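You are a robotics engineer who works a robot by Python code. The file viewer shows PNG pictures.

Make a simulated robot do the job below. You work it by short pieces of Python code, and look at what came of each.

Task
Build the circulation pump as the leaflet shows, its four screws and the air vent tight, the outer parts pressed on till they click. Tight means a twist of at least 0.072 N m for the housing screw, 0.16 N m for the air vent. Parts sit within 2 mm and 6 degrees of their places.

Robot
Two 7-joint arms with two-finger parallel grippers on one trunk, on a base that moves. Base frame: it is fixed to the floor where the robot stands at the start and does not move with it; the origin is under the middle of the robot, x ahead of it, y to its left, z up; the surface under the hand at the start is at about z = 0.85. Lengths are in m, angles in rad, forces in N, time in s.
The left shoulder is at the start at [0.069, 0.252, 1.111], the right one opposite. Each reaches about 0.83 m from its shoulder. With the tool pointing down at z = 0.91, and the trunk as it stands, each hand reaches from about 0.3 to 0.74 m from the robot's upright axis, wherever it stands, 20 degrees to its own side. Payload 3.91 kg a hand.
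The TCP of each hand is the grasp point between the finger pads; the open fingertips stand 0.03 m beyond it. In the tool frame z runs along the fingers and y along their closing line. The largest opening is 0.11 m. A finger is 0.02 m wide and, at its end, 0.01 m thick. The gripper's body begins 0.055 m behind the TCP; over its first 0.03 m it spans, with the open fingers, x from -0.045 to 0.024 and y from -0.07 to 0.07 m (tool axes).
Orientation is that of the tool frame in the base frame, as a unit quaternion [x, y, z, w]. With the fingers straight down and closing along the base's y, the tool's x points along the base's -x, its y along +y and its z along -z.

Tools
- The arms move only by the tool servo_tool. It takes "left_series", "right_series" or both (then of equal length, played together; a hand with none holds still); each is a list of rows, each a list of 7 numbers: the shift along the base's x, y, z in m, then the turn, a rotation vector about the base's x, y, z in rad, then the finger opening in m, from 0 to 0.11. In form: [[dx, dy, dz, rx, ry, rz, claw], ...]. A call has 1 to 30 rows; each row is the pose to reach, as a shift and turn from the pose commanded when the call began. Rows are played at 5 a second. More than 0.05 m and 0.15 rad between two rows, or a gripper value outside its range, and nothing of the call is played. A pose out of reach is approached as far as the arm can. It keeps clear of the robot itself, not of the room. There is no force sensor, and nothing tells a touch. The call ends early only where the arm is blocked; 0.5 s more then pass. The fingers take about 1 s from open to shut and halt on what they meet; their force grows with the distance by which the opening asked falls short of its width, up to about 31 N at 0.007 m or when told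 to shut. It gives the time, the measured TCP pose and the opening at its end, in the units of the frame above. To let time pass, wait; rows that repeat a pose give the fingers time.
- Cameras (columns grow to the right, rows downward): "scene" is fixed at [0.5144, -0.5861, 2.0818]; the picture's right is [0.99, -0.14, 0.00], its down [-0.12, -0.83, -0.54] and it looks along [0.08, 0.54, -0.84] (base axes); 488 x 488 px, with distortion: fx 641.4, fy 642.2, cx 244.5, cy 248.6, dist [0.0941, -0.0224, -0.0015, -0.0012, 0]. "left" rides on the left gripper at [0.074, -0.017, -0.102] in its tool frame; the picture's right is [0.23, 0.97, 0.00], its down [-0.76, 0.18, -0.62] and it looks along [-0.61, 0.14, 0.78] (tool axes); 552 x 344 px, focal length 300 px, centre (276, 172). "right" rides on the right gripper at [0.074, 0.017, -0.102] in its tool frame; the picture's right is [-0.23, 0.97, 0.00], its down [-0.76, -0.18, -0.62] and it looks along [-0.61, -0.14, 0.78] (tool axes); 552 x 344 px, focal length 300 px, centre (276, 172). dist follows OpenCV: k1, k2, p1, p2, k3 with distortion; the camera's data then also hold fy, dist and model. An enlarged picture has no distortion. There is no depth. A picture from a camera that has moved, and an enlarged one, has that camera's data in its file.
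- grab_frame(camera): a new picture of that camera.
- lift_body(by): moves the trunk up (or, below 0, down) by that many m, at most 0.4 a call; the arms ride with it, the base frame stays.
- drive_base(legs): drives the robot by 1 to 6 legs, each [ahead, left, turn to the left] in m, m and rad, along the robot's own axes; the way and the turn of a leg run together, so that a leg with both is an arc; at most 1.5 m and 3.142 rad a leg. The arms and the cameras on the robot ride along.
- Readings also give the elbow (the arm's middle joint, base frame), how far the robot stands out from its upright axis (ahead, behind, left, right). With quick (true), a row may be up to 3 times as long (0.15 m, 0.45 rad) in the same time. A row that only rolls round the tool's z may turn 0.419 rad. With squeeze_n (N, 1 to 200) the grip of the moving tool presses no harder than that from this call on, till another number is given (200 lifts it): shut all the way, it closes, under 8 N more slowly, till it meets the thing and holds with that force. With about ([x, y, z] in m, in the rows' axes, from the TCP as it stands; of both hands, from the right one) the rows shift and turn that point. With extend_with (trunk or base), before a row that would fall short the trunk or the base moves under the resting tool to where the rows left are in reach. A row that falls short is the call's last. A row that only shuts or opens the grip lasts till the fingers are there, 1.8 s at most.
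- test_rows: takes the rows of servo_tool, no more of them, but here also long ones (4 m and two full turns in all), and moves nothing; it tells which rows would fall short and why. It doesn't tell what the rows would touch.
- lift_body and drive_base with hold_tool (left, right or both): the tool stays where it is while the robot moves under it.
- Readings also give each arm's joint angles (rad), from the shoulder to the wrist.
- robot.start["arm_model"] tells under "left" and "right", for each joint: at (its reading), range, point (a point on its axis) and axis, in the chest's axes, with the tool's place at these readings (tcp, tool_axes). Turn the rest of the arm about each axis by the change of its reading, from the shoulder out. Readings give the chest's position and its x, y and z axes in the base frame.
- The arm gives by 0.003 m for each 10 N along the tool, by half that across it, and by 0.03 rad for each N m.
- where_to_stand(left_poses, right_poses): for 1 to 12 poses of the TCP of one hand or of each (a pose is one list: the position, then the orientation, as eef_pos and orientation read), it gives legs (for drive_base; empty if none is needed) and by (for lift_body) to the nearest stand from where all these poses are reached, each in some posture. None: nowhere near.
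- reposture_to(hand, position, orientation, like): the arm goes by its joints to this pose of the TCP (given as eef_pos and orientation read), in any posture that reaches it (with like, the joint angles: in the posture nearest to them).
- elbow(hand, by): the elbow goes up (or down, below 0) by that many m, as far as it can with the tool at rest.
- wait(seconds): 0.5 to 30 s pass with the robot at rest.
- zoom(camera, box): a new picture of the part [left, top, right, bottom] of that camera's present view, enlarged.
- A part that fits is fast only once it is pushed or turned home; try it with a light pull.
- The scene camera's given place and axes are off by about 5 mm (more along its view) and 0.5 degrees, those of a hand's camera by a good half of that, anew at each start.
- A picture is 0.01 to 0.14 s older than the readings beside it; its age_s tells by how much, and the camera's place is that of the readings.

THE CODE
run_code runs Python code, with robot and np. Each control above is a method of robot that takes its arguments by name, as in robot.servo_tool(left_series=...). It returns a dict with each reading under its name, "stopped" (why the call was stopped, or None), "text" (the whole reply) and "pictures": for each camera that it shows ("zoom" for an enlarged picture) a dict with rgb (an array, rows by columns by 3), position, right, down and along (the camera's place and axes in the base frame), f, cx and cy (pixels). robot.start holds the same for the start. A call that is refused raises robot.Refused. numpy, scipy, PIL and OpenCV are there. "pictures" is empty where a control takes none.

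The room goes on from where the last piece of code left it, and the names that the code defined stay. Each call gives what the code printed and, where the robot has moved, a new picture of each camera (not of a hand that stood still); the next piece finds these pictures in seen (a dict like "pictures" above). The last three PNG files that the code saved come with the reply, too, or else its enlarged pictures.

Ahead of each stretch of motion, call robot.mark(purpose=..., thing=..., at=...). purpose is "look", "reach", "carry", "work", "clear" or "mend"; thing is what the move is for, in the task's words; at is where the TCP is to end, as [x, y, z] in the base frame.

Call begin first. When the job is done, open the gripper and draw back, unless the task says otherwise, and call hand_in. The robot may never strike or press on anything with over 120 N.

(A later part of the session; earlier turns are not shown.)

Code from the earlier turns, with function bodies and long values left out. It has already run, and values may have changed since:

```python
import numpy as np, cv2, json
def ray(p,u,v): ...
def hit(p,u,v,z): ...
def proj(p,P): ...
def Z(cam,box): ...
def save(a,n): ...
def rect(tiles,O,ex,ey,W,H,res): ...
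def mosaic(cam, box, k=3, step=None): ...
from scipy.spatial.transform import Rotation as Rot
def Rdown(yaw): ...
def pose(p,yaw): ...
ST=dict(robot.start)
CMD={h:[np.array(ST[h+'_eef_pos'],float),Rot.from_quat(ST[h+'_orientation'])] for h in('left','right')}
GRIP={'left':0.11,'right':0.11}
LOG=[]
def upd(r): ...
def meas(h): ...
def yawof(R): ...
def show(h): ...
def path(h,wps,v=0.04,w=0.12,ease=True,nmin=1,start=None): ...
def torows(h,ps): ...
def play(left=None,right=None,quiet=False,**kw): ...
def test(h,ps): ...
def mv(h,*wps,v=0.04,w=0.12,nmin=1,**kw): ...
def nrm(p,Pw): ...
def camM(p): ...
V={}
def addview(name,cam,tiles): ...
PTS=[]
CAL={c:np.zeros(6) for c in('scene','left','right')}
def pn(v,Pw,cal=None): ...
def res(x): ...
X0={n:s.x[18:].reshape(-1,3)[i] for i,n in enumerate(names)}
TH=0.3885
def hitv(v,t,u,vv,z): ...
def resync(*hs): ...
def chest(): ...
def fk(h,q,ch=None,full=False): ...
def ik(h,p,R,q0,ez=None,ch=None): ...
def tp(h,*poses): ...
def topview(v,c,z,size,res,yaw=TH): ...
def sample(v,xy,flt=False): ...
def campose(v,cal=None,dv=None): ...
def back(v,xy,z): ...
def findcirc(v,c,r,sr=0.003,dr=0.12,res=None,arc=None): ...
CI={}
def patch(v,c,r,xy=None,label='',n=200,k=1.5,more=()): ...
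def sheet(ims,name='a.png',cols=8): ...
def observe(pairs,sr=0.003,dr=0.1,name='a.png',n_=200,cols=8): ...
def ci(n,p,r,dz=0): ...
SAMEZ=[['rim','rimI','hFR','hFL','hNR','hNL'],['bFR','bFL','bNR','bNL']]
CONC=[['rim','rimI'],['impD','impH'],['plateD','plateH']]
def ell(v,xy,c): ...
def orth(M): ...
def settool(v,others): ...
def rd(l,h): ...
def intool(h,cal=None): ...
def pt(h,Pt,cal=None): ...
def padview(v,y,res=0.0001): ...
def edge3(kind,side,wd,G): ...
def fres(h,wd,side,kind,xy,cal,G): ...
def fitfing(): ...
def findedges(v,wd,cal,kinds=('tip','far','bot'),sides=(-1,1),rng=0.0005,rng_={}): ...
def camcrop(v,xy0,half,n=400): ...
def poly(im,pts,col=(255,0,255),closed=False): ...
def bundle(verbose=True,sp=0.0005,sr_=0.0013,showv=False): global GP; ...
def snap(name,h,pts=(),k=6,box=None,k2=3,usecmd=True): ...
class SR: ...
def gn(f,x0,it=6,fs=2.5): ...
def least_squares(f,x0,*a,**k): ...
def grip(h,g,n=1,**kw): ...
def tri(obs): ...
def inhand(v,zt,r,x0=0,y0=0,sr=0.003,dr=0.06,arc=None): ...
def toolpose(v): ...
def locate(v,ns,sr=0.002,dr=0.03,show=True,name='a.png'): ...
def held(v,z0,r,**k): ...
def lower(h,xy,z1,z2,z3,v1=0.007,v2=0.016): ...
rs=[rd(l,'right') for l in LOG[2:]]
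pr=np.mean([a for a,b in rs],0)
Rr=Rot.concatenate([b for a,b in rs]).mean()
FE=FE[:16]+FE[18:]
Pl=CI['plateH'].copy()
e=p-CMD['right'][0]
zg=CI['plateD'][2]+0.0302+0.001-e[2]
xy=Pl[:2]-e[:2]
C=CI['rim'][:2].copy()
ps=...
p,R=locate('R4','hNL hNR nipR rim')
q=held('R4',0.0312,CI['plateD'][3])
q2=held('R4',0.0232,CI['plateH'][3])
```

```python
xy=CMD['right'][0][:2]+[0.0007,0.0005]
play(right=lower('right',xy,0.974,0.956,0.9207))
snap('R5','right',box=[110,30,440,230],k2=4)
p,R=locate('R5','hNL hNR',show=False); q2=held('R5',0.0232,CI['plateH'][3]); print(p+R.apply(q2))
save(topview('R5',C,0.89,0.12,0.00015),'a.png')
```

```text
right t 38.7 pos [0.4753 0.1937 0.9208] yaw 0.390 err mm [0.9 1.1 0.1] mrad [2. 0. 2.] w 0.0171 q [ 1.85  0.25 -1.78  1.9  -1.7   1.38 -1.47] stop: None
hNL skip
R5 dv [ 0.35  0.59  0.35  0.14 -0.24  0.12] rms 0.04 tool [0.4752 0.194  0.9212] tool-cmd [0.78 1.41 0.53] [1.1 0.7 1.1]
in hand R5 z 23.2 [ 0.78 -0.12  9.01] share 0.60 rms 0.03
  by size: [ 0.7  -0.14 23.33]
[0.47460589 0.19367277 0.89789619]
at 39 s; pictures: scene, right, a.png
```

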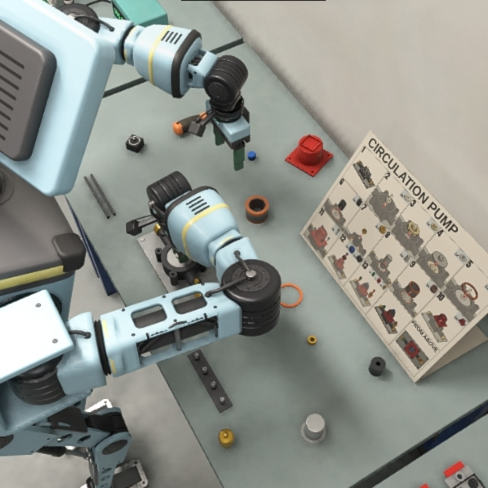

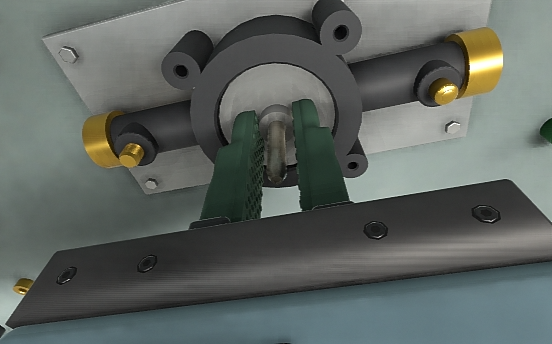

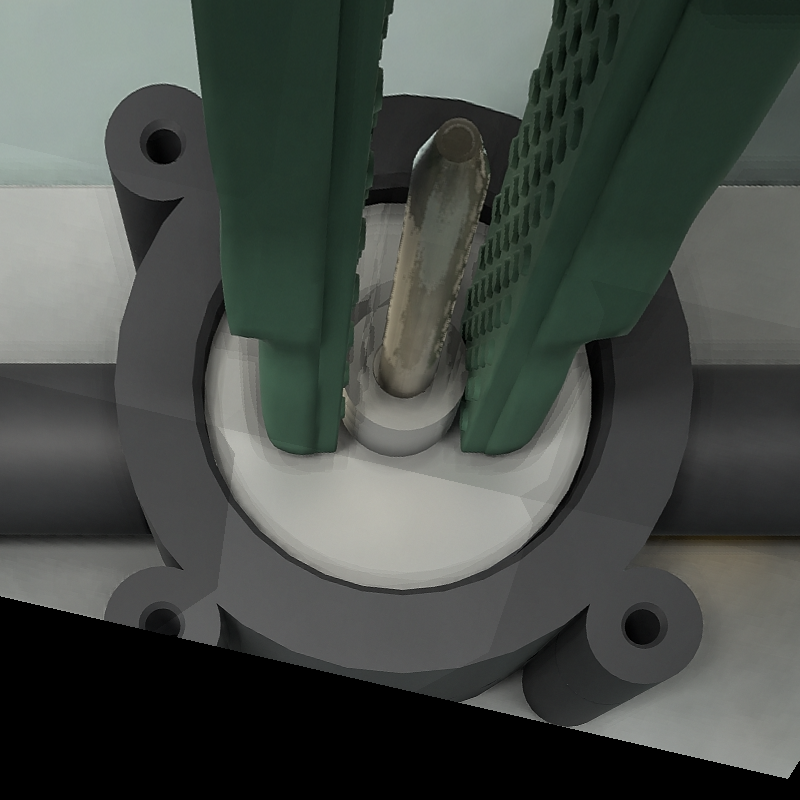

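```python
G_=CI['ring'].copy(); ER=np.array([0.0006,0.0011,0.0004])
p=CMD['right'][0].copy(); R=CMD['right'][1]
ps0=[(p,R,0.026)]; ps0+=path('right',[([p[0],p[1],0.974],)],v=0.04,start=ps0[-1])
ps=path('right',[([p[0]+.04,p[1]-.02,0.98],None,0.035),([G_[0]-.02,G_[1]+.01,0.93],None,0.07),([G_[0]-ER[0],G_[1]-ER[1],0.897],None,0.07)],start=ps0[-1])
print(test('right',ps0+ps+[(np.r_[G_[:2],0.88],R,0.07)]))
t=test('right',[(np.array([0.845,-0.11,0.893]),R,0.04)]); print(t)
```

```text
every row is in reach
every row is in reach
at 39 s; pictures: scene
```

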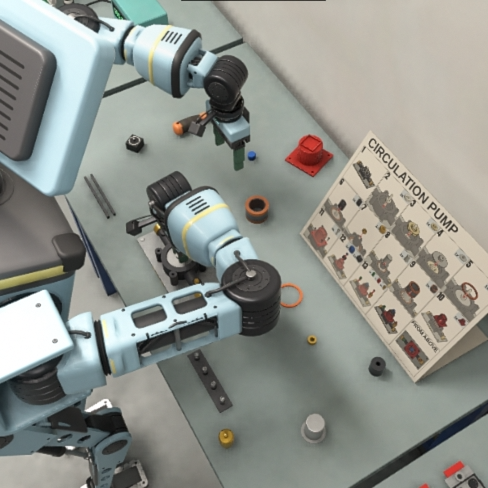

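```python
robot.mark(purpose='clear',thing='bearing plate',at=[*C,0.974])
play(right=ps0,quiet=True)
snap('R6','right',box=[150,0,400,160],k2=4)
robot.mark(purpose='reach',thing='sealing ring',at=[G_[0],G_[1],0.881])
play(right=ps)
snap('R7','right',box=[0,0,552,230],k2=4)
ci('ringI',G_[:3],.0243); CONC.append(['ring','ringI']); SAMEZ.append(['ring','ringI'])
observe(dict(ring='R7',hNR='R6',hNL='R6'),sr=0.003,dr=0.03,n_=400)
bundle(['ring','rotor','bush']); print(toolpose('R7')[0]-CMD['right'][0])
save(topview('R7',G_,G_[2],0.08,0.0001),'b.png'); save(topview('R6',C,0.89,0.1,0.00015),'c.png')
```

```text
right t 42.7 pos [0.7004 0.0827 0.8963] yaw 0.389 err mm [ 0.2  0.7 -0.7] mrad [2. 0. 0.] w 0.0698 q [ 1.82  0.58 -1.78  1.49 -1.62  1.31 -2.22] stop: None
ring R7 [-0.13 -0.38] r 29.12 rms 0.06 share 0.95
hNR R6 [-0.16 -0.55] r 8.48 rms 0.03 share 0.78
hNL R6 [-0.12 -0.56] r 8.47 rms 0.02 share 0.51
cost 19.7 n 203 G [ 9.14  1.24 29.44  0.74]
scene [ 1.5 -5.9 -1.1  4.  -6.1  2.5] sd [2.  2.3 1.6 1.6 1.4 0.7]
left [-1.7  1.2 -5.   4.4 -4.7 -1.7] sd [0.2 0.3 0.3 1.5 1.3 0.5]
right [-0.6  1.8 -1.2  0.2 -0.4  0.5] sd [0.2 0.3 0.3 1.6 1.4 0.5]
ring [700.62  82.97 852.98  28.98] sd [0.4 0.3 0.7 0.1]
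rotor [ 845.04 -110.34  879.38   14.94] sd [0.6 0.4 0.7 0.1]
bush [728.68 -30.53 858.31   8.96] sd [0.5 0.3 0.7 0.1]
[ 0.00037736  0.0006374  -0.00021279]
at 43 s; pictures: scene, right, a.png, b.png, c.png
```

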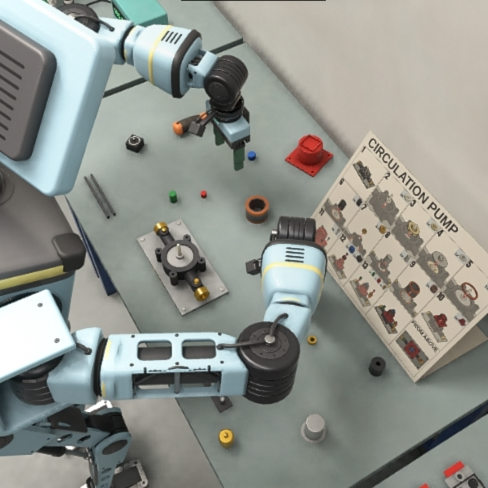

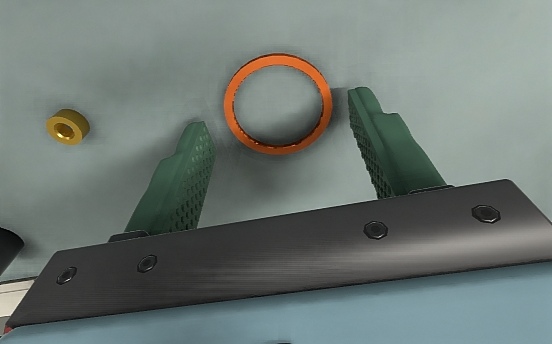

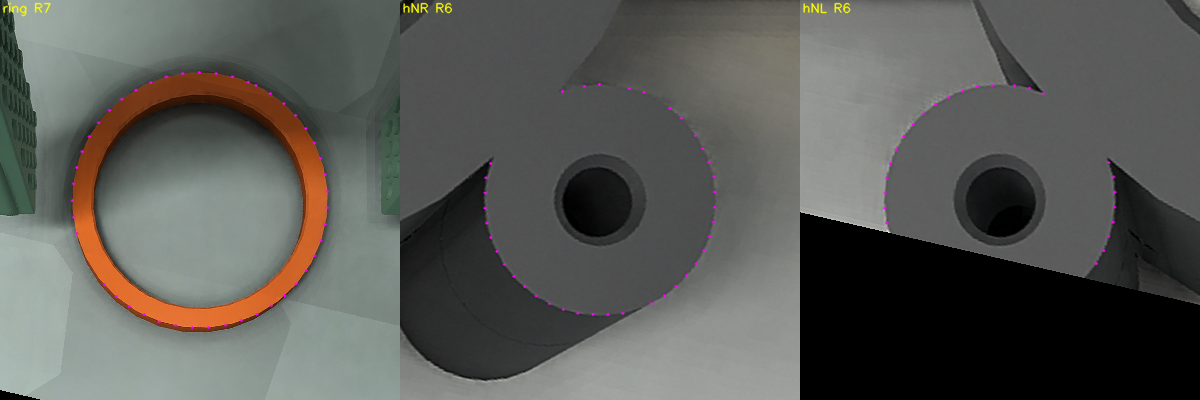

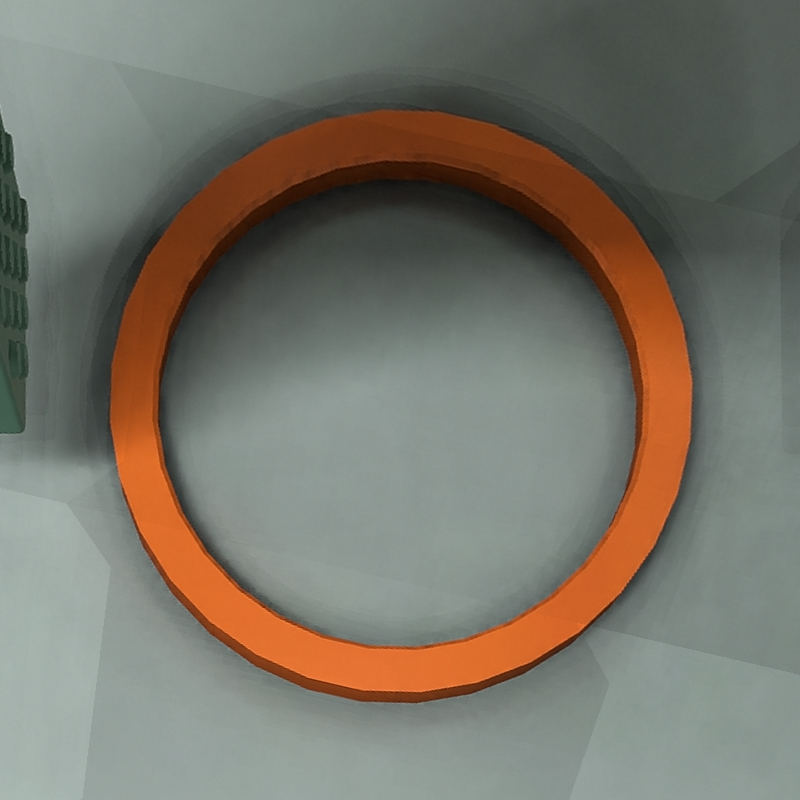

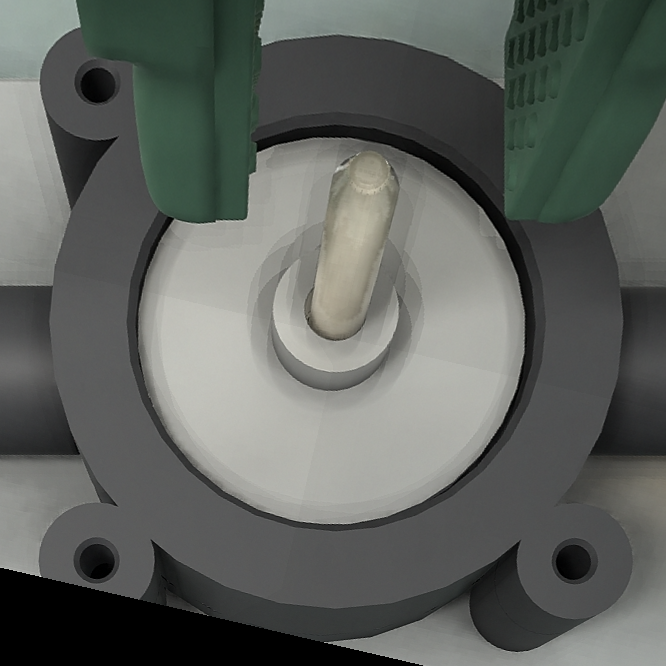

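```python
G_=CI['ring'].copy(); e=toolpose('R7')[0]-CMD['right'][0]; xy=G_[:2]-e[:2]
robot.mark(purpose='reach',thing='sealing ring',at=[*xy,0.8806])
ps=path('right',[([*xy,0.8806],None,0.066)],nmin=2); ps+=[ps[-1],(ps[-1][0],ps[-1][1],0.0)]
play(right=ps,squeeze_n=14)
assert 0.054<ST['right_width']<0.06
C=CI['rim'][:2].copy(); p=CMD['right'][0]
ps=path('right',[([p[0],p[1],0.905],),([p[0]-.06,p[1]+.03,0.955],),([C[0]+.05,C[1]-.025,0.976],),([C[0]-ER[0],C[1]-ER[1],0.972],),([C[0]-ER[0],C[1]-ER[1],0.937],)],v=0.035)
robot.mark(purpose='carry',thing='sealing ring',at=[*C,0.925])
ps=path('right',[([p[0],p[1],0.905],),([p[0]-.06,p[1]+.03,0.955],),([C[0]+.05,C[1]-.025,0.978],),([C[0]-ER[0],C[1]-ER[1],0.974],)],v=0.035)
ps+=path('right',[([C[0]-ER[0],C[1]-ER[1],0.937],)],v=0.02,start=ps[-1])
play(right=ps)
snap('R8','right',box=[100,0,460,230],k2=5)
save(topview('R8',C,0.894,0.14,0.00016),'b.png')
p,R=locate('R8','hNL hNR nipR')
q=held('R8',0.0277,CI['ring'][3],dr=0.03)
print('off',(C-(p+R.apply(q))[:2])*1000)
```

```text
right t 44.5 pos [0.7008 0.0845 0.8805] yaw 0.389 err mm [ 0.6  2.2 -0.1] mrad [2. 0. 0.] w 0.057 q [ 1.8   0.57 -1.79  1.47 -1.64  1.28 -2.22] stop: None
right t 47.5 pos [0.4744 0.1923 0.9363] yaw 0.389 err mm [ 0.8  0.3 -0.7] mrad [2. 0. 0.] w 0.057 q [ 1.9   0.25 -1.77  1.92 -1.66  1.38 -1.46] stop: None
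R8 dv [ 0.47  0.53  0.58  0.24 -0.5  -1.37] rms 0.04 tool [0.4747 0.1929 0.9376] tool-cmd [1.15 0.87 0.64] [ 1.6  0.  -1.4]
in hand R8 z 27.7 [ 1.14 -0.15 28.93] share 0.89 rms 0.09
  by size: [ 1.04 -0.18 27.9 ]
off [0.34326963 0.7429406 ]
at 47 s; pictures: scene, right, b.png, a.png
```

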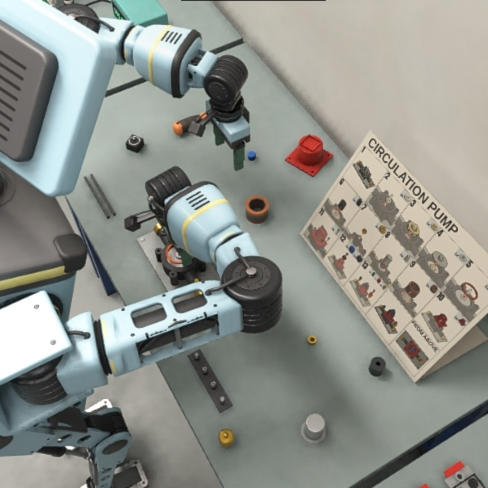

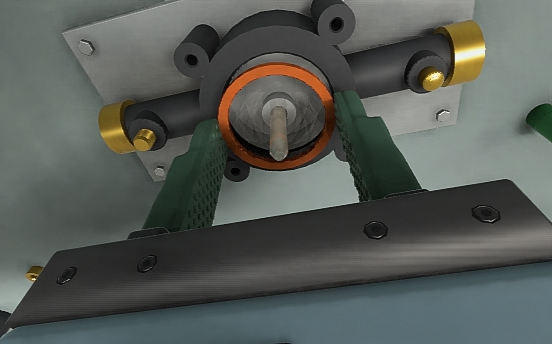

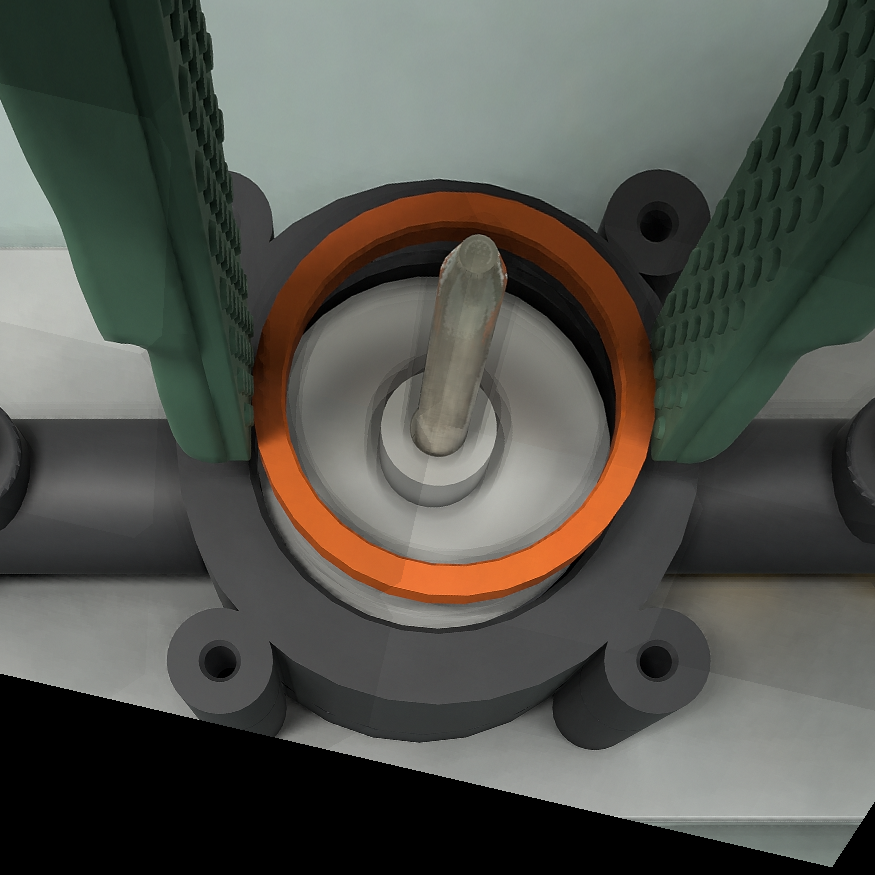

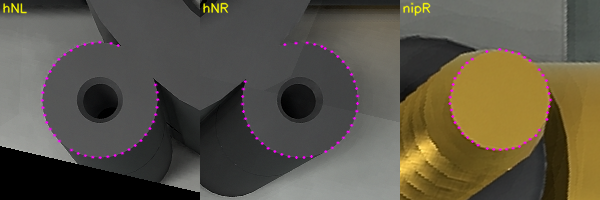

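```python
xy=CMD['right'][0][:2]+[0.0003,0.0006]
play(right=path('right',[([*xy,0.9243],)],nmin=3))
snap('R9','right',box=[100,0,460,230],k2=4)
p,R=locate('R9','hNL hNR nipR',show=False); q=held('R9',0.0277,CI['ring'][3],dr=0.03); print('off',(C-(p+R.apply(q))[:2])*1000,(p+R.apply(q))[2])
save(topview('R9',C,0.894,0.1,0.00014),'b.png')
```

```text
right t 48.3 pos [0.4746 0.1929 0.9253] yaw 0.390 err mm [0.7 0.3 1. ] mrad [-2.  2.  2.] w 0.057 q [ 1.88  0.24 -1.78  1.91 -1.68  1.37 -1.46] stop: None
R9 dv [ 0.45  1.31  1.99  0.52 -0.32 -1.37] rms 0.04 tool [0.4748 0.194  0.9267] tool-cmd [0.94 1.45 2.38] [-0.5  0.6 -1.1]
in hand R9 z 27.7 [ 1.18 -0.15 28.93] share 0.76 rms 0.08
  by size: [ 1.07 -0.17 27.91]
off [ 0.29433167 -0.37595317] 0.8987649552843643
at 48 s; pictures: scene, right, b.png
```

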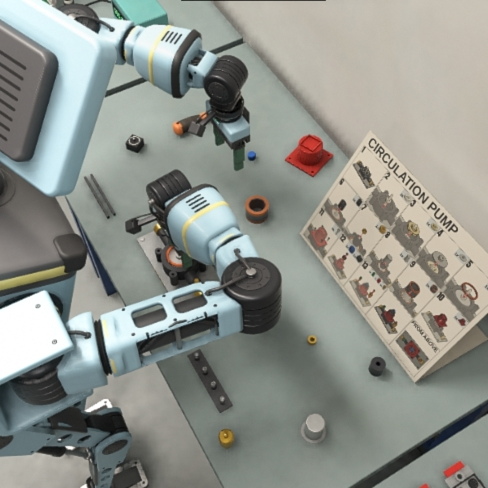

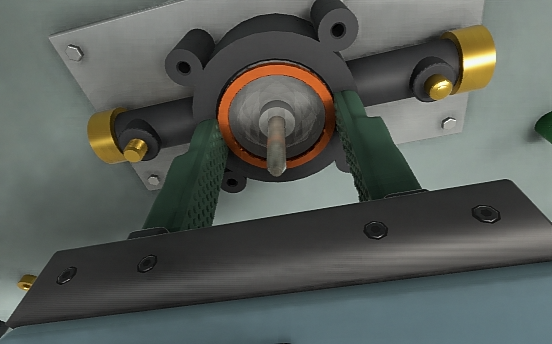

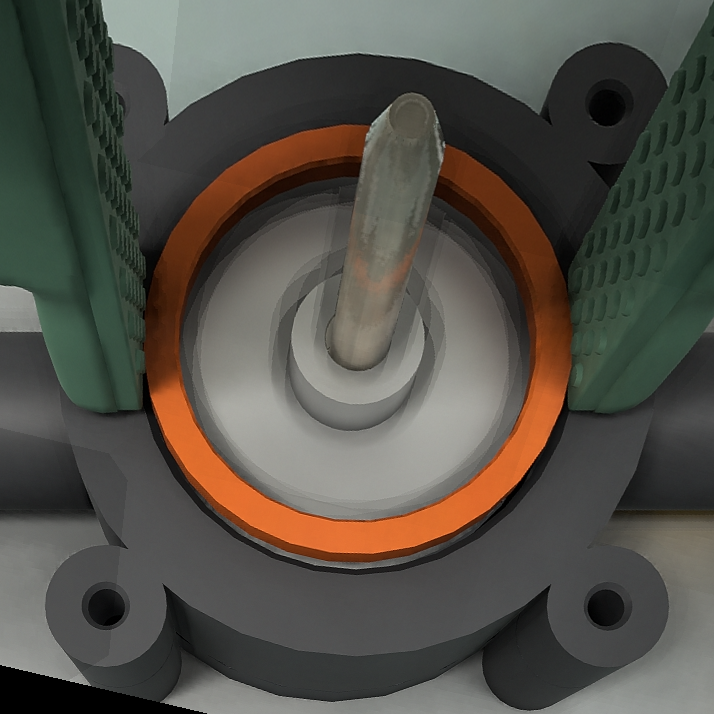

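```python
snap('R9b','right',box=[100,0,460,230],k2=4)
p,R=locate('R9b','hNL hNR nipR',show=False); q=held('R9b',0.0277,CI['ring'][3],dr=0.03); print('off',(C-(p+R.apply(q))[:2])*1000,(p+R.apply(q))[2])
print(V['R9']['tiles'][0]['position'],V['R9b']['tiles'][0]['position'],[t['age_s'] for t in V['R9']['tiles']])
print(LOG[-1]['text'] if 'text' in LOG[-1] else '')
print(fk('right',ST['right_joint angles'])[0], [ (fk('right',l['right_joint angles'],(np.array(l['chest position']),orth(np.array(l['chest axes']).T)))[0]).round(4) for l in LOG[-4:]])
```

```text
R9b dv [ 0.45  1.31  1.99  0.52 -0.32 -1.4 ] rms 0.04 tool [0.4748 0.194  0.9267] tool-cmd [0.94 1.45 2.38] [-0.5  0.6 -1.1]
in hand R9b z 27.7 [ 1.18 -0.16 28.93] share 0.77 rms 0.08
  by size: [ 1.06 -0.18 27.92]
off [ 0.28328543 -0.36778971] 0.8987588203733021
[0.4001 0.1808 1.0268] [0.4001 0.1808 1.0268] [0.113, 0.113, 0.113, 0.113, 0.113, 0.113, 0.113, 0.113, 0.113]
t: 48.3
left_eef_pos: [0.6101, 0.3809, 1.0204]
left_orientation: [-0.193, 0.981, -0.001, 0.0]
left_width: 0.0751
left_joint angles: [2.035, 0.384, -1.726, 1.337, 1.703, -1.489, 0.935]
left_elbow: [0.3328, 0.5156, 1.2303]
right_eef_pos: [0.4746, 0.1929, 0.9253]
right_orientation: [-0.194, 0.981, -0.001, -0.001]
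right_width: 0.057
right_joint angles: [1.878, 0.244, -1.784, 1.906, -1.681, 1.374, -1.463]
right_elbow: [0.5932, -0.0865, 1.1798]
right joints allow a turn about the tool's z of: [4.712, -1.396]
trunk travel left (down, up): [-0.456, 0.059]
robot x, y, heading: [0.1289, 0.0559, 0.391]
stands out: [0.619, 0.28, 0.422, 0.364]
chest position: [0.1542, 0.0623, 1.2053]
chest axes: [[0.8696, 0.3587, -0.3393], [-0.3814, 0.9244, 0.0], [0.3137, 0.1294, 0.9407]]
[0.47486286 0.19250988 0.92583233] [array([0.6997, 0.0836, 0.8968]), array([0.7001, 0.0842, 0.8805]), array([0.4753, 0.1914, 0.9375]), array([0.4749, 0.1925, 0.9258])]
at 48 s; pictures: 498_zoom.png, 499_zoom.png, 500_zoom.png
```

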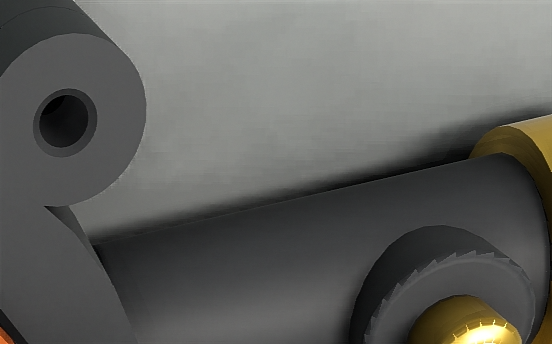

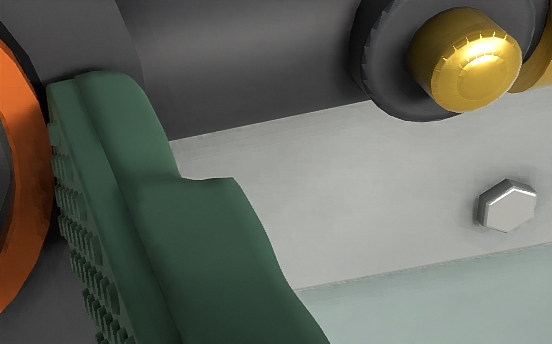

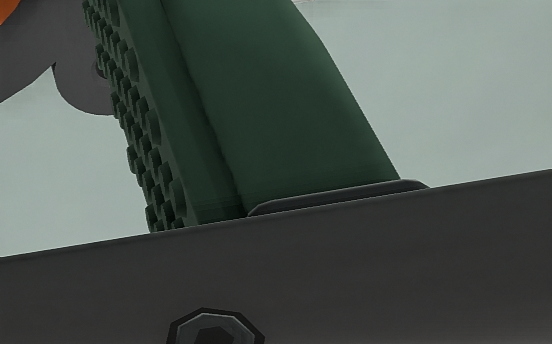

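```python
p=CMD['right'][0]+[0.0002,-0.0002,-0.0008]; R=CMD['right'][1]
play(right=[(p,R,0.0),(p,R,0.0),(p,R,0.0),(p,R,0.066)],squeeze_n=200)
robot.mark(purpose='clear',thing='sealing ring',at=[*C,0.974])
ps=path('right',[([p[0],p[1],0.974],None,0.06)],v=0.03); play(right=ps)
snap('R10','right',box=[100,0,460,200],k2=5)
p,R=locate('R10','hNL hNR nipR',show=False)
def onaxis(v,z0,r,c=None,**k):
    c=C if c is None else c
    f=findcirc(v,np.r_[c[:2],z0],r,k.get('sr',0.002),k.get('dr',0.03),arc=k.get('arc'))
    o=campose(v)[0]; d=f['c']-o; s=((c[:2]-o[:2])@d[:2])/(d[:2]@d[:2]); q=o+s*d
    s2=r/f['r']
    print('if on axis: z %.4f r %.2f side %.2f | by size: z %.4f off %s | share %.2f'%(q[2],f['r']*s*1000,np.linalg.norm(q[:2]-c[:2])*1000,o[2]+s2*d[2],((o+s2*d)[:2]-c[:2]).round(4)*1000,f['share'])); return f
f=onaxis('R10',0.8926,0.02898)
save(topview('R10',C,0.8926,0.1,0.00012),'b.png')
```

```text
right t 49.3 pos [0.4754 0.1938 0.9248] yaw 0.390 err mm [1.3 1.4 1.3] mrad [-0. -0.  2.] w 0.0656 q [ 1.88  0.25 -1.78  1.91 -1.68  1.37 -1.46] stop: None
right t 50.6 pos [0.4741 0.1937 0.9751] yaw 0.389 err mm [0.  1.3 1.1] mrad [ 2. -2.  0.] w 0.0604 q [ 1.95  0.26 -1.71  1.94 -1.59  1.44 -1.46] stop: None
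R10 dv [ 0.22  1.08  0.48  0.21 -0.59 -0.41] rms 0.05 tool [0.4747 0.1942 0.9752] tool-cmd [0.59 1.79 1.19] [ 1.2 -1.2  0. ]
if on axis: z 0.8935 r 29.11 side 0.23 | by size: z 0.8944 off [-0.4  0.2] | share 0.77
at 51 s; pictures: scene, right, b.png
```

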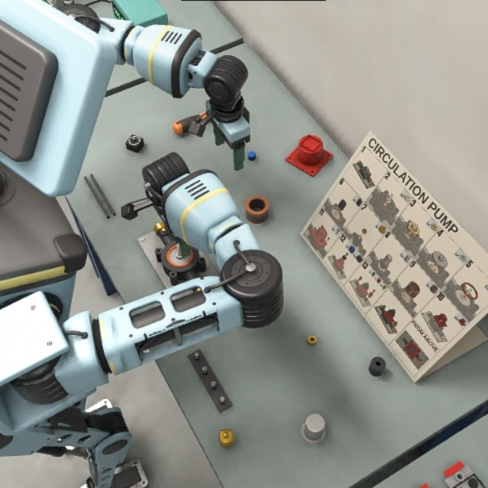

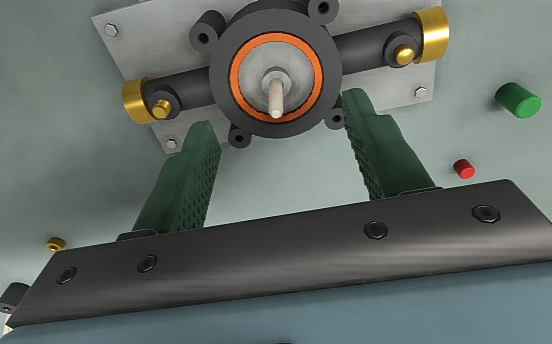

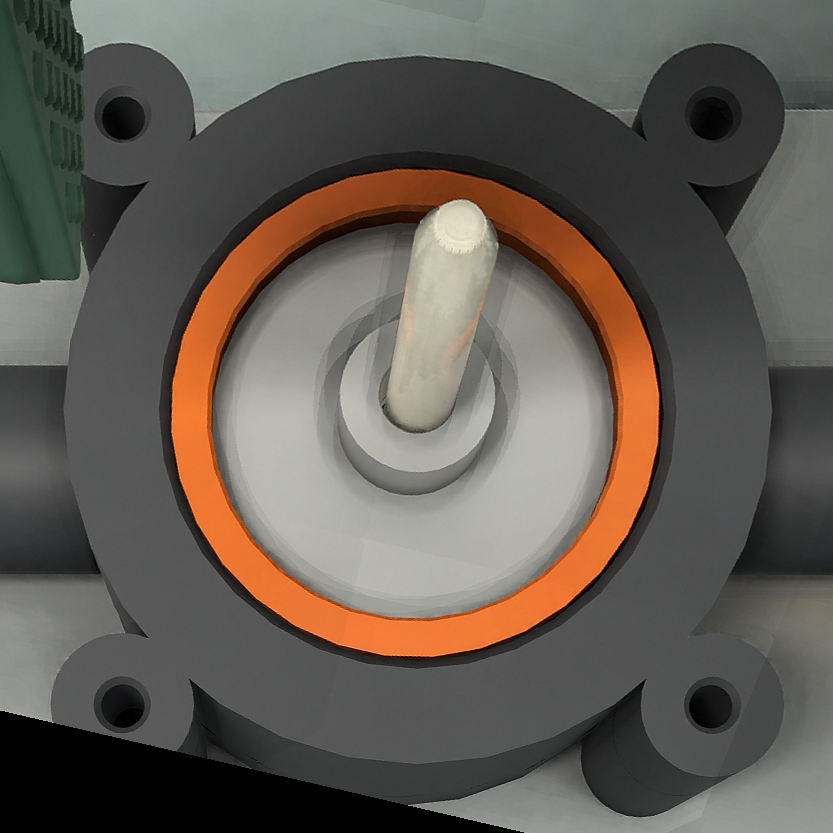

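```python
Ro=CI['rotor'].copy(); p=CMD['right'][0].copy()
ps=path('right',[([p[0]+.05,p[1]-.04,0.985],None,0.055),([Ro[0]-.04,Ro[1]+.01,0.95],None,0.046),([Ro[0]-ER[0],Ro[1]-ER[1],0.92],None,0.046)]); print(test('right',ps))
robot.mark(purpose='reach',thing='rotor',at=[Ro[0],Ro[1],0.893])
play(right=ps)
snap('R11','right',box=[100,0,460,230],k2=4)
observe(dict(rotor='R11'),sr=0.003,dr=0.03,n_=500)
bundle(['rotor']); print(toolpose('R11')[0]-CMD['right'][0])
```

```text
every row is in reach
right t 53.8 pos [ 0.8457 -0.1112  0.9202] yaw 0.392 err mm [1.3 0.2 0.2] mrad [2. 0. 4.] w 0.0464 q [ 1.83  0.79 -1.73  1.03 -1.5   1.35 -2.91] stop: None
rotor R11 [-0.85 -0.12] r 14.95 rms 0.03 share 0.93
cost 20.3 n 206 G [ 9.15  1.25 29.44  0.74]
scene [ 1.5 -5.3 -0.4  4.4 -6.2  2.7] sd [2.  2.2 1.3 1.5 1.4 0.7]
left [-1.7  1.2 -5.   4.7 -4.8 -1.6] sd [0.2 0.3 0.3 1.4 1.3 0.5]
right [-0.6  1.9 -1.2  0.6 -0.4  0.5] sd [0.2 0.3 0.3 1.6 1.3 0.5]
rotor [ 844.68 -110.32  879.43   14.95] sd [0.5 0.3 0.7 0.1]
[0.00113326 0.00056566 0.00034279]
at 54 s; pictures: scene, right, a.png
```

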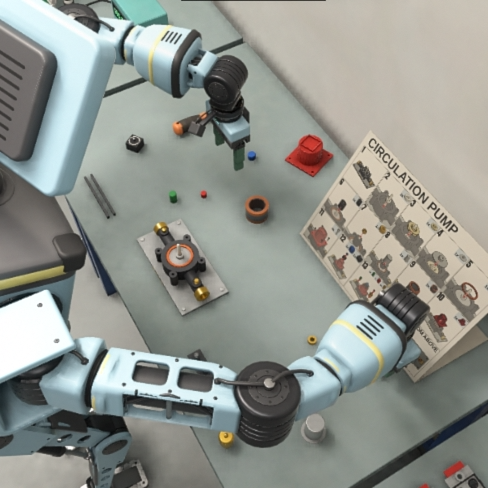

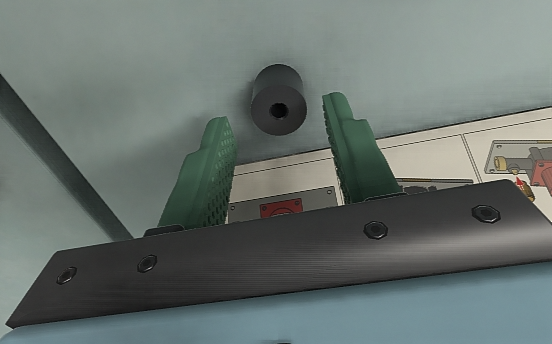

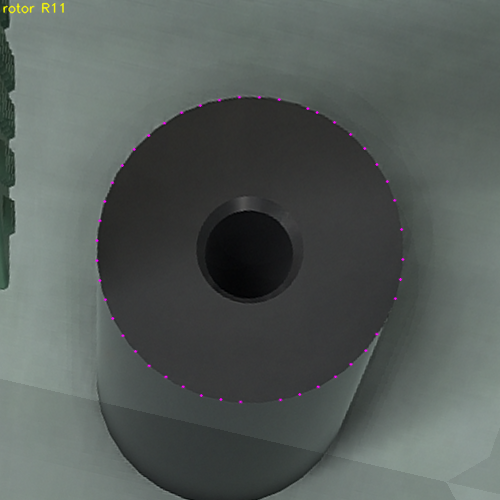

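```python
def pick(h,v,c,zg,g0,**kw):
    e=toolpose(v)[0]-CMD[h][0]; xy=np.array(c[:2])-e[:2]
    ps=path(h,[([*xy,zg],None,g0)],v=0.015,nmin=2); ps+=[(ps[-1][0],ps[-1][1],0.0)]
    return play(**{h:ps},**kw)
robot.mark(purpose='reach',thing='rotor',at=[Ro[0],Ro[1],0.894])
pick('right','R11',CI['rotor'],0.894,0.042)
assert 0.027<ST['right_width']<0.031
p=CMD['right'][0]; ER=np.array([0.0007,0.0012,0.0006])
ps=path('right',[([p[0]-.003,p[1],0.925],),([p[0]-.06,p[1]+.04,0.965],),([C[0]+.05,C[1]-.04,0.994],),([C[0]-ER[0],C[1]-ER[1],0.991],)],v=0.04); ps+=[ps[-1]]
robot.mark(purpose='carry',thing='rotor',at=[*C,0.942])
play(right=ps)
snap('R12','right',box=[100,0,460,230],k2=5)
save(topview('R12',C,0.894,0.2,0.00025),'b.png')
p,R=locate('R12','hNL hNR nipR',show=False)
q=held('R12',0.0149,CI['rotor'][3],dr=0.03)
print('off',(C-(p+R.apply(q))[:2])*1000)
```

```text
right t 55.1 pos [ 0.8444 -0.1098  0.8944] yaw 0.392 err mm [0.9 1.1 0.4] mrad [ 0. -2.  4.] w 0.0289 q [ 1.79  0.77 -1.74  1.   -1.51  1.31 -2.91] stop: None
right t 58.6 pos [0.4739 0.1929 0.991 ] yaw 0.392 err mm [0.4 1.  0. ] mrad [ 0. -2.  4.] w 0.0286 q [ 1.98  0.26 -1.7   1.94 -1.55  1.45 -1.46] stop: None
R12 dv [-0.08  0.64 -0.03 -0.06 -0.36  0.89] rms 0.05 tool [0.4736 0.193  0.991 ] tool-cmd [ 0.09  1.12 -0.03] [ 0.1 -1.4  2.7]
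in hand R12 z 14.9 [-0.07 -0.08 14.97] share 0.51 rms 0.04
  by size: [ 0.02 -0.06 14.76]
off [0.58420182 0.14195056]
at 59 s; pictures: scene, right, b.png
```

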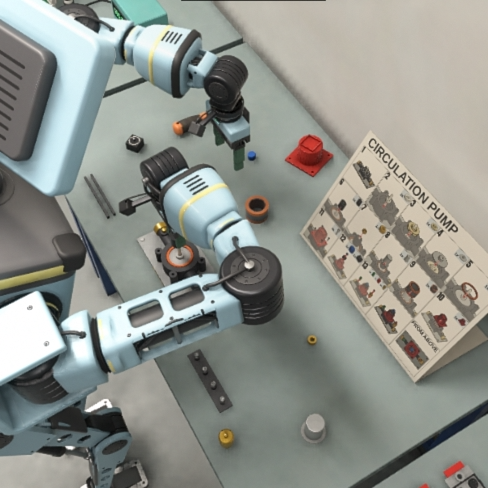

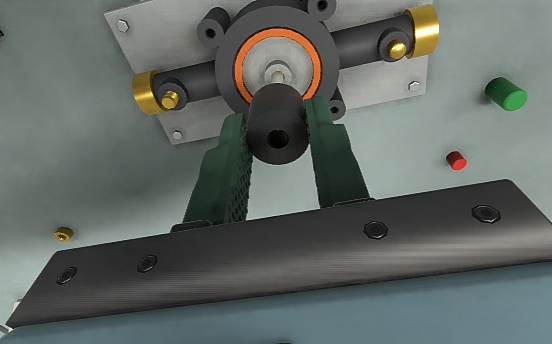

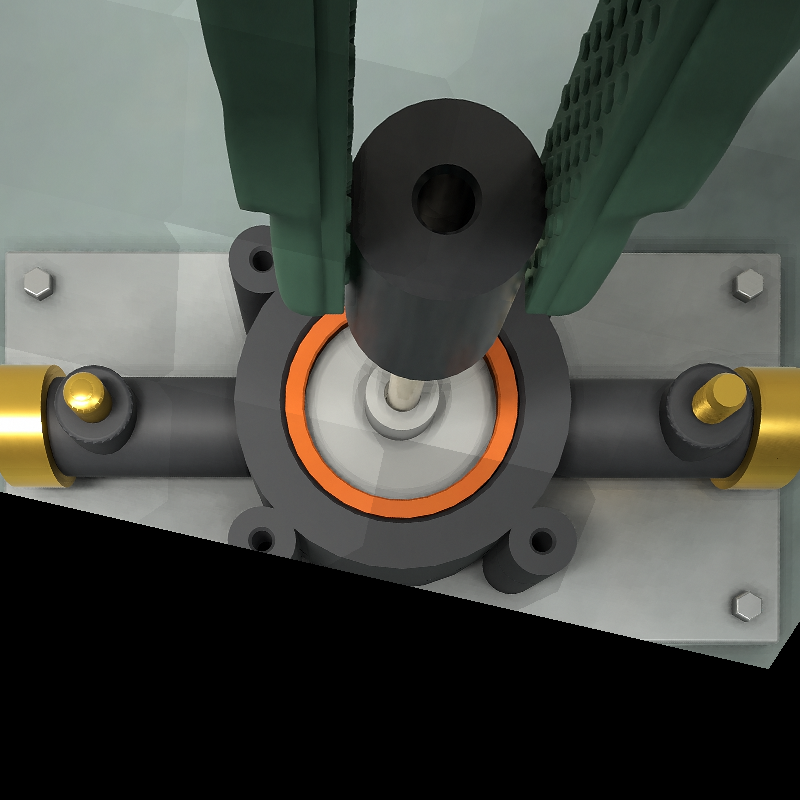

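```python
xy=CMD['right'][0][:2]+[0.0004,0.0]
ps=lower('right',xy,0.986,0.968,0.9418,v2=0.012); play(right=ps+[ps[-1]])
snap('R13','right',box=[110,0,440,230],k2=4)
p,R=locate('R13','hNL hNR nipR',show=False); q=held('R13',0.0149,CI['rotor'][3],dr=0.03); print(p+R.apply(q))
save(topview('R13',C,0.91,0.12,0.0002),'a.png')
```

```text
right t 60.4 pos [0.4752 0.1931 0.943 ] yaw 0.392 err mm [1.3 1.2 1.2] mrad [ 0. -2.  4.] w 0.0286 q [ 1.9   0.25 -1.76  1.92 -1.65  1.39 -1.46] stop: None
R13 dv [-0.05  0.83  0.86 -0.34 -0.86  1.17] rms 0.05 tool [0.4744 0.1931 0.9436] tool-cmd [0.51 1.2  1.76] [ 0.6 -1.5  2.9]
in hand R13 z 14.9 [-0.09 -0.09 14.96] share 0.75 rms 0.04
  by size: [-0.02 -0.07 14.79]
[0.4744478  0.19303422 0.92876867]
at 60 s; pictures: scene, right, a.png
```

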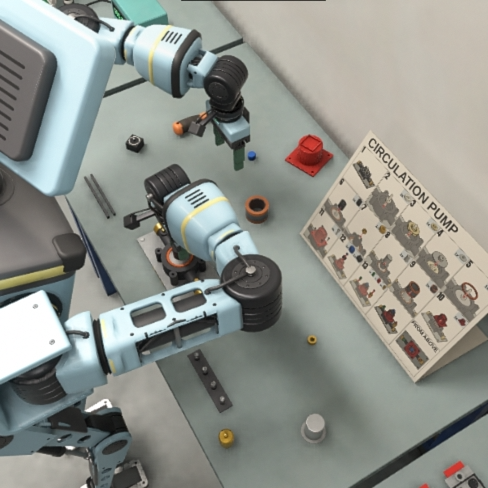

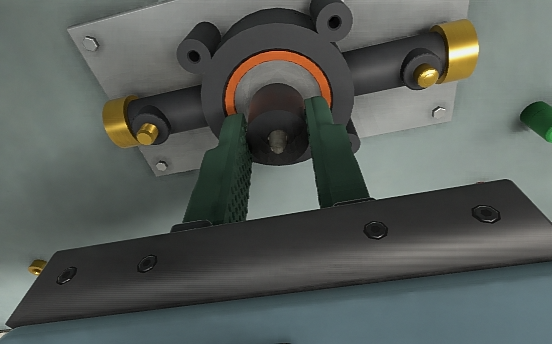

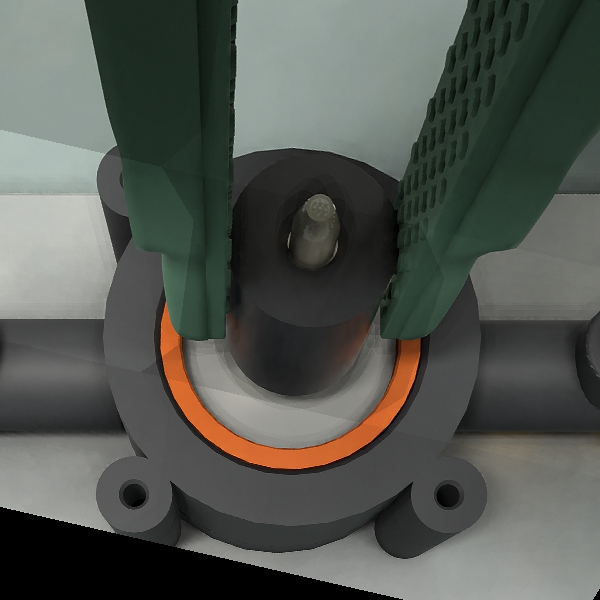

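```python
def release(h,g,zup,thing,v=0.035):
    p=CMD[h][0].copy(); R=CMD[h][1]; robot.mark(purpose='clear',thing=thing,at=[p[0],p[1],zup])
    ps=[(p,R,g)]; ps+=path(h,[([p[0],p[1],zup],)],v=v,start=ps[-1]); return play(**{h:ps})
release('right',0.04,0.976,'rotor')
snap('R14','right',box=[110,0,440,200],k2=4)
p,R=locate('R14','hNL hNR nipR',show=False); onaxis('R14',0.9275,CI['rotor'][3])
save(topview('R14',C,0.91,0.12,0.0002),'b.png')
B=CI['bush'].copy(); p=CMD['right'][0].copy()
ps=path('right',[([p[0]+.04,p[1]-.035,0.98],None,0.038),([B[0]-.03,B[1]+.025,0.925],None,0.032),([B[0]-ER[0],B[1]-ER[1],0.90],None,0.032)]); ps+=[ps[-1]]
robot.mark(purpose='reach',thing='brass bush',at=[B[0],B[1],0.883])
play(right=ps)
snap('R15','right',box=[100,0,460,230],k2=4)
observe(dict(bush='R15'),sr=0.003,dr=0.03,n_=500)
bundle(['bush']); print(toolpose('R15')[0]-CMD['right'][0])
```

```text
right t 61.6 pos [0.4739 0.193  0.9775] yaw 0.392 err mm [0.  1.1 1.5] mrad [2. 0. 4.] w 0.0398 q [ 1.95  0.26 -1.71  1.94 -1.59  1.44 -1.47] stop: None
R14 dv [ 0.17  0.93  0.67 -0.1  -0.76  0.95] rms 0.05 tool [0.4743 0.1933 0.9774] tool-cmd [0.4  1.45 1.38] [ 0.7 -0.7  2.8]
if on axis: z 0.9293 r 14.89 side 0.08 | by size: z 0.9287 off [ 0.3 -0. ] | share 0.86
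right t 63.9 pos [ 0.7281 -0.032   0.9029] yaw 0.390 err mm [ 0.4 -0.3  2.9] mrad [6. 1. 2.] w 0.0318 q [ 1.86  0.86 -1.82  1.59 -1.61  1.28 -2.4 ] stop: None
bush R15 [-1.29 -1.04] r 8.96 rms 0.03 share 0.99
cost 23.6 n 209 G [ 9.15  1.25 29.44  0.74]
scene [ 1.6 -5.4 -0.5  4.3 -6.3  3.1] sd [2.  2.2 1.3 1.5 1.4 0.7]
left [-1.6  1.3 -5.   5.1 -5.  -1.6] sd [0.2 0.3 0.3 1.4 1.3 0.5]
right [-0.6  1.9 -1.2  1.  -0.6  0.5] sd [0.2 0.3 0.3 1.6 1.3 0.5]
bush [728.26 -30.69 858.32   8.97] sd [0.4 0.2 0.7 0.1]
[0.00134666 0.00097332 0.00165731]
at 64 s; pictures: scene, right, b.png, a.png
```

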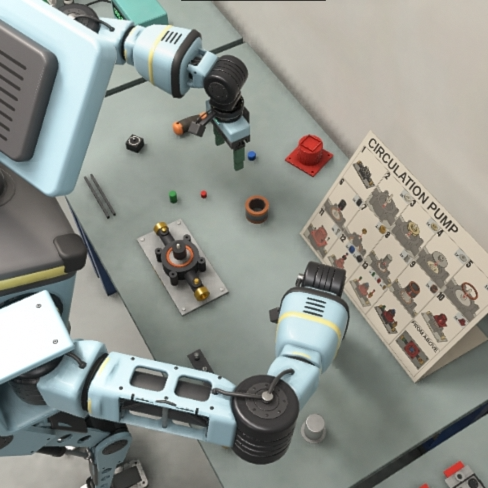

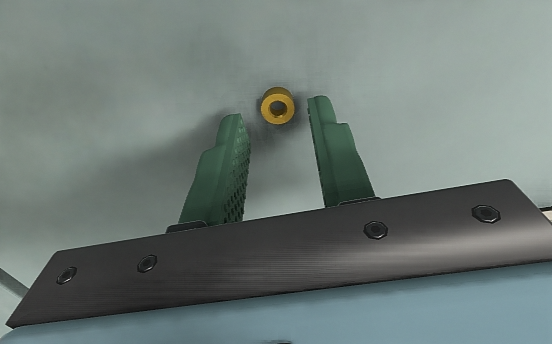

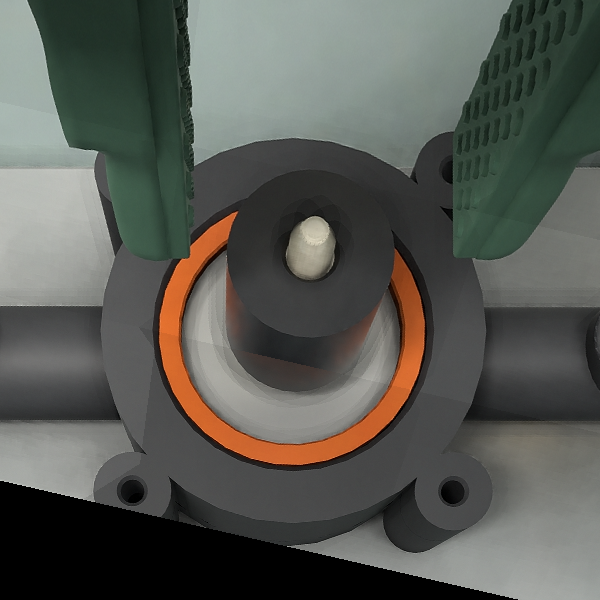

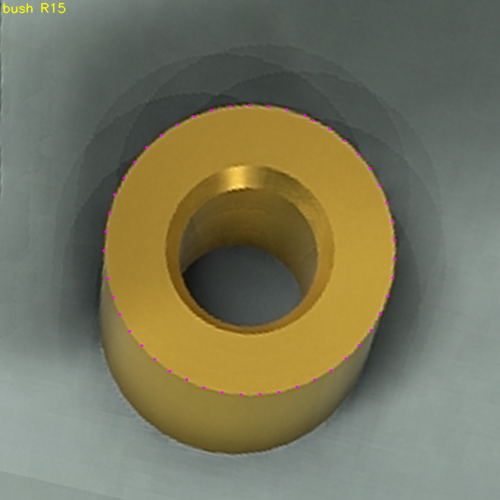

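```python
onaxis('R10',0.898,CI['plateH'][3]); onaxis('R6',0.898,CI['plateH'][3]); onaxis('R6',0.8896,CI['plateD'][3])
robot.mark(purpose='reach',thing='brass bush',at=[B[0],B[1],0.882])
pick('right','R15',CI['bush'],0.8818,0.029)
assert 0.015<ST['right_width']<0.019
p=CMD['right'][0]; ER=np.array([0.0005,0.0012,0.001])
ps=path('right',[([p[0]-.003,p[1],0.91],),([p[0]-.06,p[1]+.05,0.955],),([C[0]+.05,C[1]-.04,0.981],),([C[0]-ER[0],C[1]-ER[1],0.978],)],v=0.04); ps+=[ps[-1]]
robot.mark(purpose='carry',thing='brass bush',at=[*C,0.962])
play(right=ps)
snap('R16','right',box=[100,0,460,230],k2=5)
save(topview('R16',C,0.92,0.14,0.0002),'b.png')
p,R=locate('R16','hNL hNR nipR',show=False)
q=held('R16',0.0243,CI['bush'][3],dr=0.03)
print('off',(C-(p+R.apply(q))[:2])*1000)
```

```text
if on axis: z 0.8987 r 8.99 side 0.44 | by size: z 0.8984 off [0.  0.5] | share 0.83
if on axis: z 0.8984 r 9.00 side 0.37 | by size: z 0.8983 off [-0.   0.4] | share 0.72
if on axis: z 0.8906 r 28.95 side 0.31 | by size: z 0.8904 off [0.  0.3] | share 0.60
right t 65.2 pos [ 0.7289 -0.0311  0.8823] yaw 0.389 err mm [2.  0.6 0.5] mrad [6. 1. 0.] w 0.0163 q [ 1.83  0.85 -1.82  1.57 -1.63  1.25 -2.4 ] stop: None
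right t 68.0 pos [0.4736 0.1933 0.979 ] yaw 0.389 err mm [-0.1  1.4  1. ] mrad [6. 1. 0.] w 0.0163 q [ 1.97  0.26 -1.72  1.94 -1.57  1.42 -1.46] stop: None
R16 dv [ 0.28  0.54 -0.5   0.4  -0.12 -0.38] rms 0.04 tool [0.4744 0.1933 0.9779] tool-cmd [ 0.71  1.4  -0.12] [ 3.2  0.9 -0.4]
in hand R16 z 24.3 [-0.24 -0.1   8.99] share 0.74 rms 0.03
  by size: [-0.08 -0.07 24.02]
off [-0.29239843 -0.25008044]
at 68 s; pictures: scene, right, b.png
```

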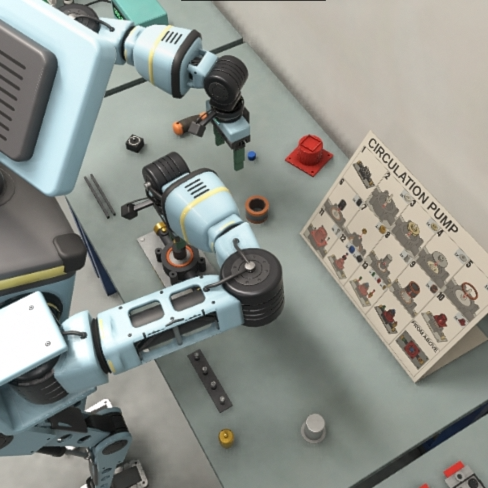

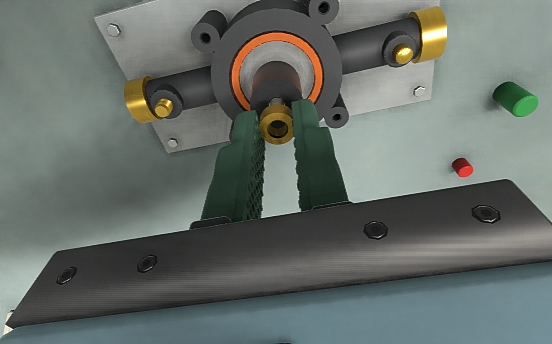

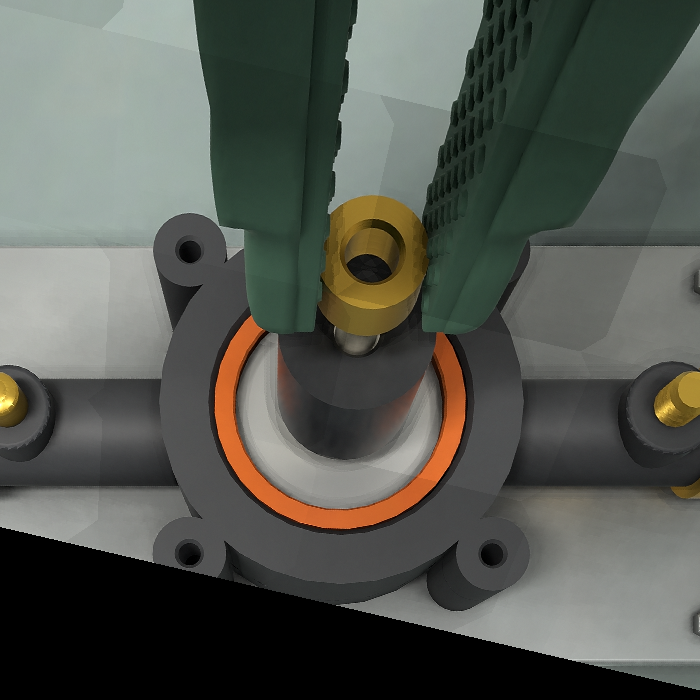

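```python
xy=CMD['right'][0][:2]+[-0.0003,-0.0003]
ps=lower('right',xy,0.974,0.9608,None,v1=0.005); play(right=ps+[ps[-1]])
snap('R17','right',box=[110,0,440,230],k2=4)
p,R=locate('R17','hNL hNR nipR',show=False); q=held('R17',0.0243,CI['bush'][3],dr=0.03); print(p+R.apply(q))
assert abs((p+R.apply(q))[2]-0.9375)<0.002
release('right',0.028,0.98,'brass bush')
snap('R18','right',box=[110,0,440,200],k2=4)
p,R=locate('R18','hNL hNR nipR',show=False); onaxis('R18',0.9375,CI['bush'][3])
save(topview('R18',C,0.92,0.12,0.0002),'b.png')
X0['can']=tri([(v,xy) for m,v,xy in PTS if m=='can']); K=X0['can']; p=CMD['right'][0].copy()
ps=path('right',[([p[0]+.03,p[1]-.05,0.987],None,0.035),([K[0]-.02,K[1]+.04,0.965],None,0.052),([K[0]-ER[0],K[1]-ER[1],0.94],None,0.052)]); ps+=[ps[-1]]; print(test('right',ps))
robot.mark(purpose='reach',thing='steel can',at=[K[0],K[1],0.905])
play(right=ps)
snap('R19','right',box=[100,0,460,230],k2=4)
save(topview('R19',K,K[2],0.12,0.00015),'a.png')
```

```text
right t 69.1 pos [0.473  0.1937 0.9619] yaw 0.389 err mm [-0.4  2.1  1.1] mrad [6. 1. 0.] w 0.0163 q [ 1.94  0.26 -1.74  1.94 -1.61  1.4  -1.46] stop: None
R17 dv [ 0.2   0.33  0.29  0.04 -0.38  0.08] rms 0.04 tool [0.4741 0.1927 0.9617] tool-cmd [0.73 1.12 0.86] [ 2.7  0.7 -0.1]
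in hand R17 z 24.3 [-0.26 -0.1   9.02] share 0.57 rms 0.02
  by size: [ 1.600e-01 -1.000e-02  2.358e+01]
[0.47394023 0.19269753 0.93807863]
right t 70.2 pos [0.4736 0.1926 0.9804] yaw 0.390 err mm [0.2 1.  0.4] mrad [6. 1. 2.] w 0.0283 q [ 1.97  0.26 -1.71  1.94 -1.57  1.43 -1.46] stop: None
R18 dv [ 0.35  0.53 -0.32  0.34 -0.25 -0.36] rms 0.04 tool [0.474  0.1927 0.98  ] tool-cmd [ 0.63  1.09 -0.01] [ 2.9  0.6 -0.3]
if on axis: z 0.9374 r 9.03 side 0.31 | by size: z 0.9383 off [-0.4 -0.4] | share 0.97
every row is in reach
right t 73.6 pos [ 0.6933 -0.2155  0.9401] yaw 0.389 err mm [0.1 2.1 0.1] mrad [4. 1. 0.] w 0.0515 q [ 1.89  1.38 -1.76  1.84 -1.63  1.37 -2.68] stop: None
at 74 s; pictures: scene, right, b.png, a.png
```

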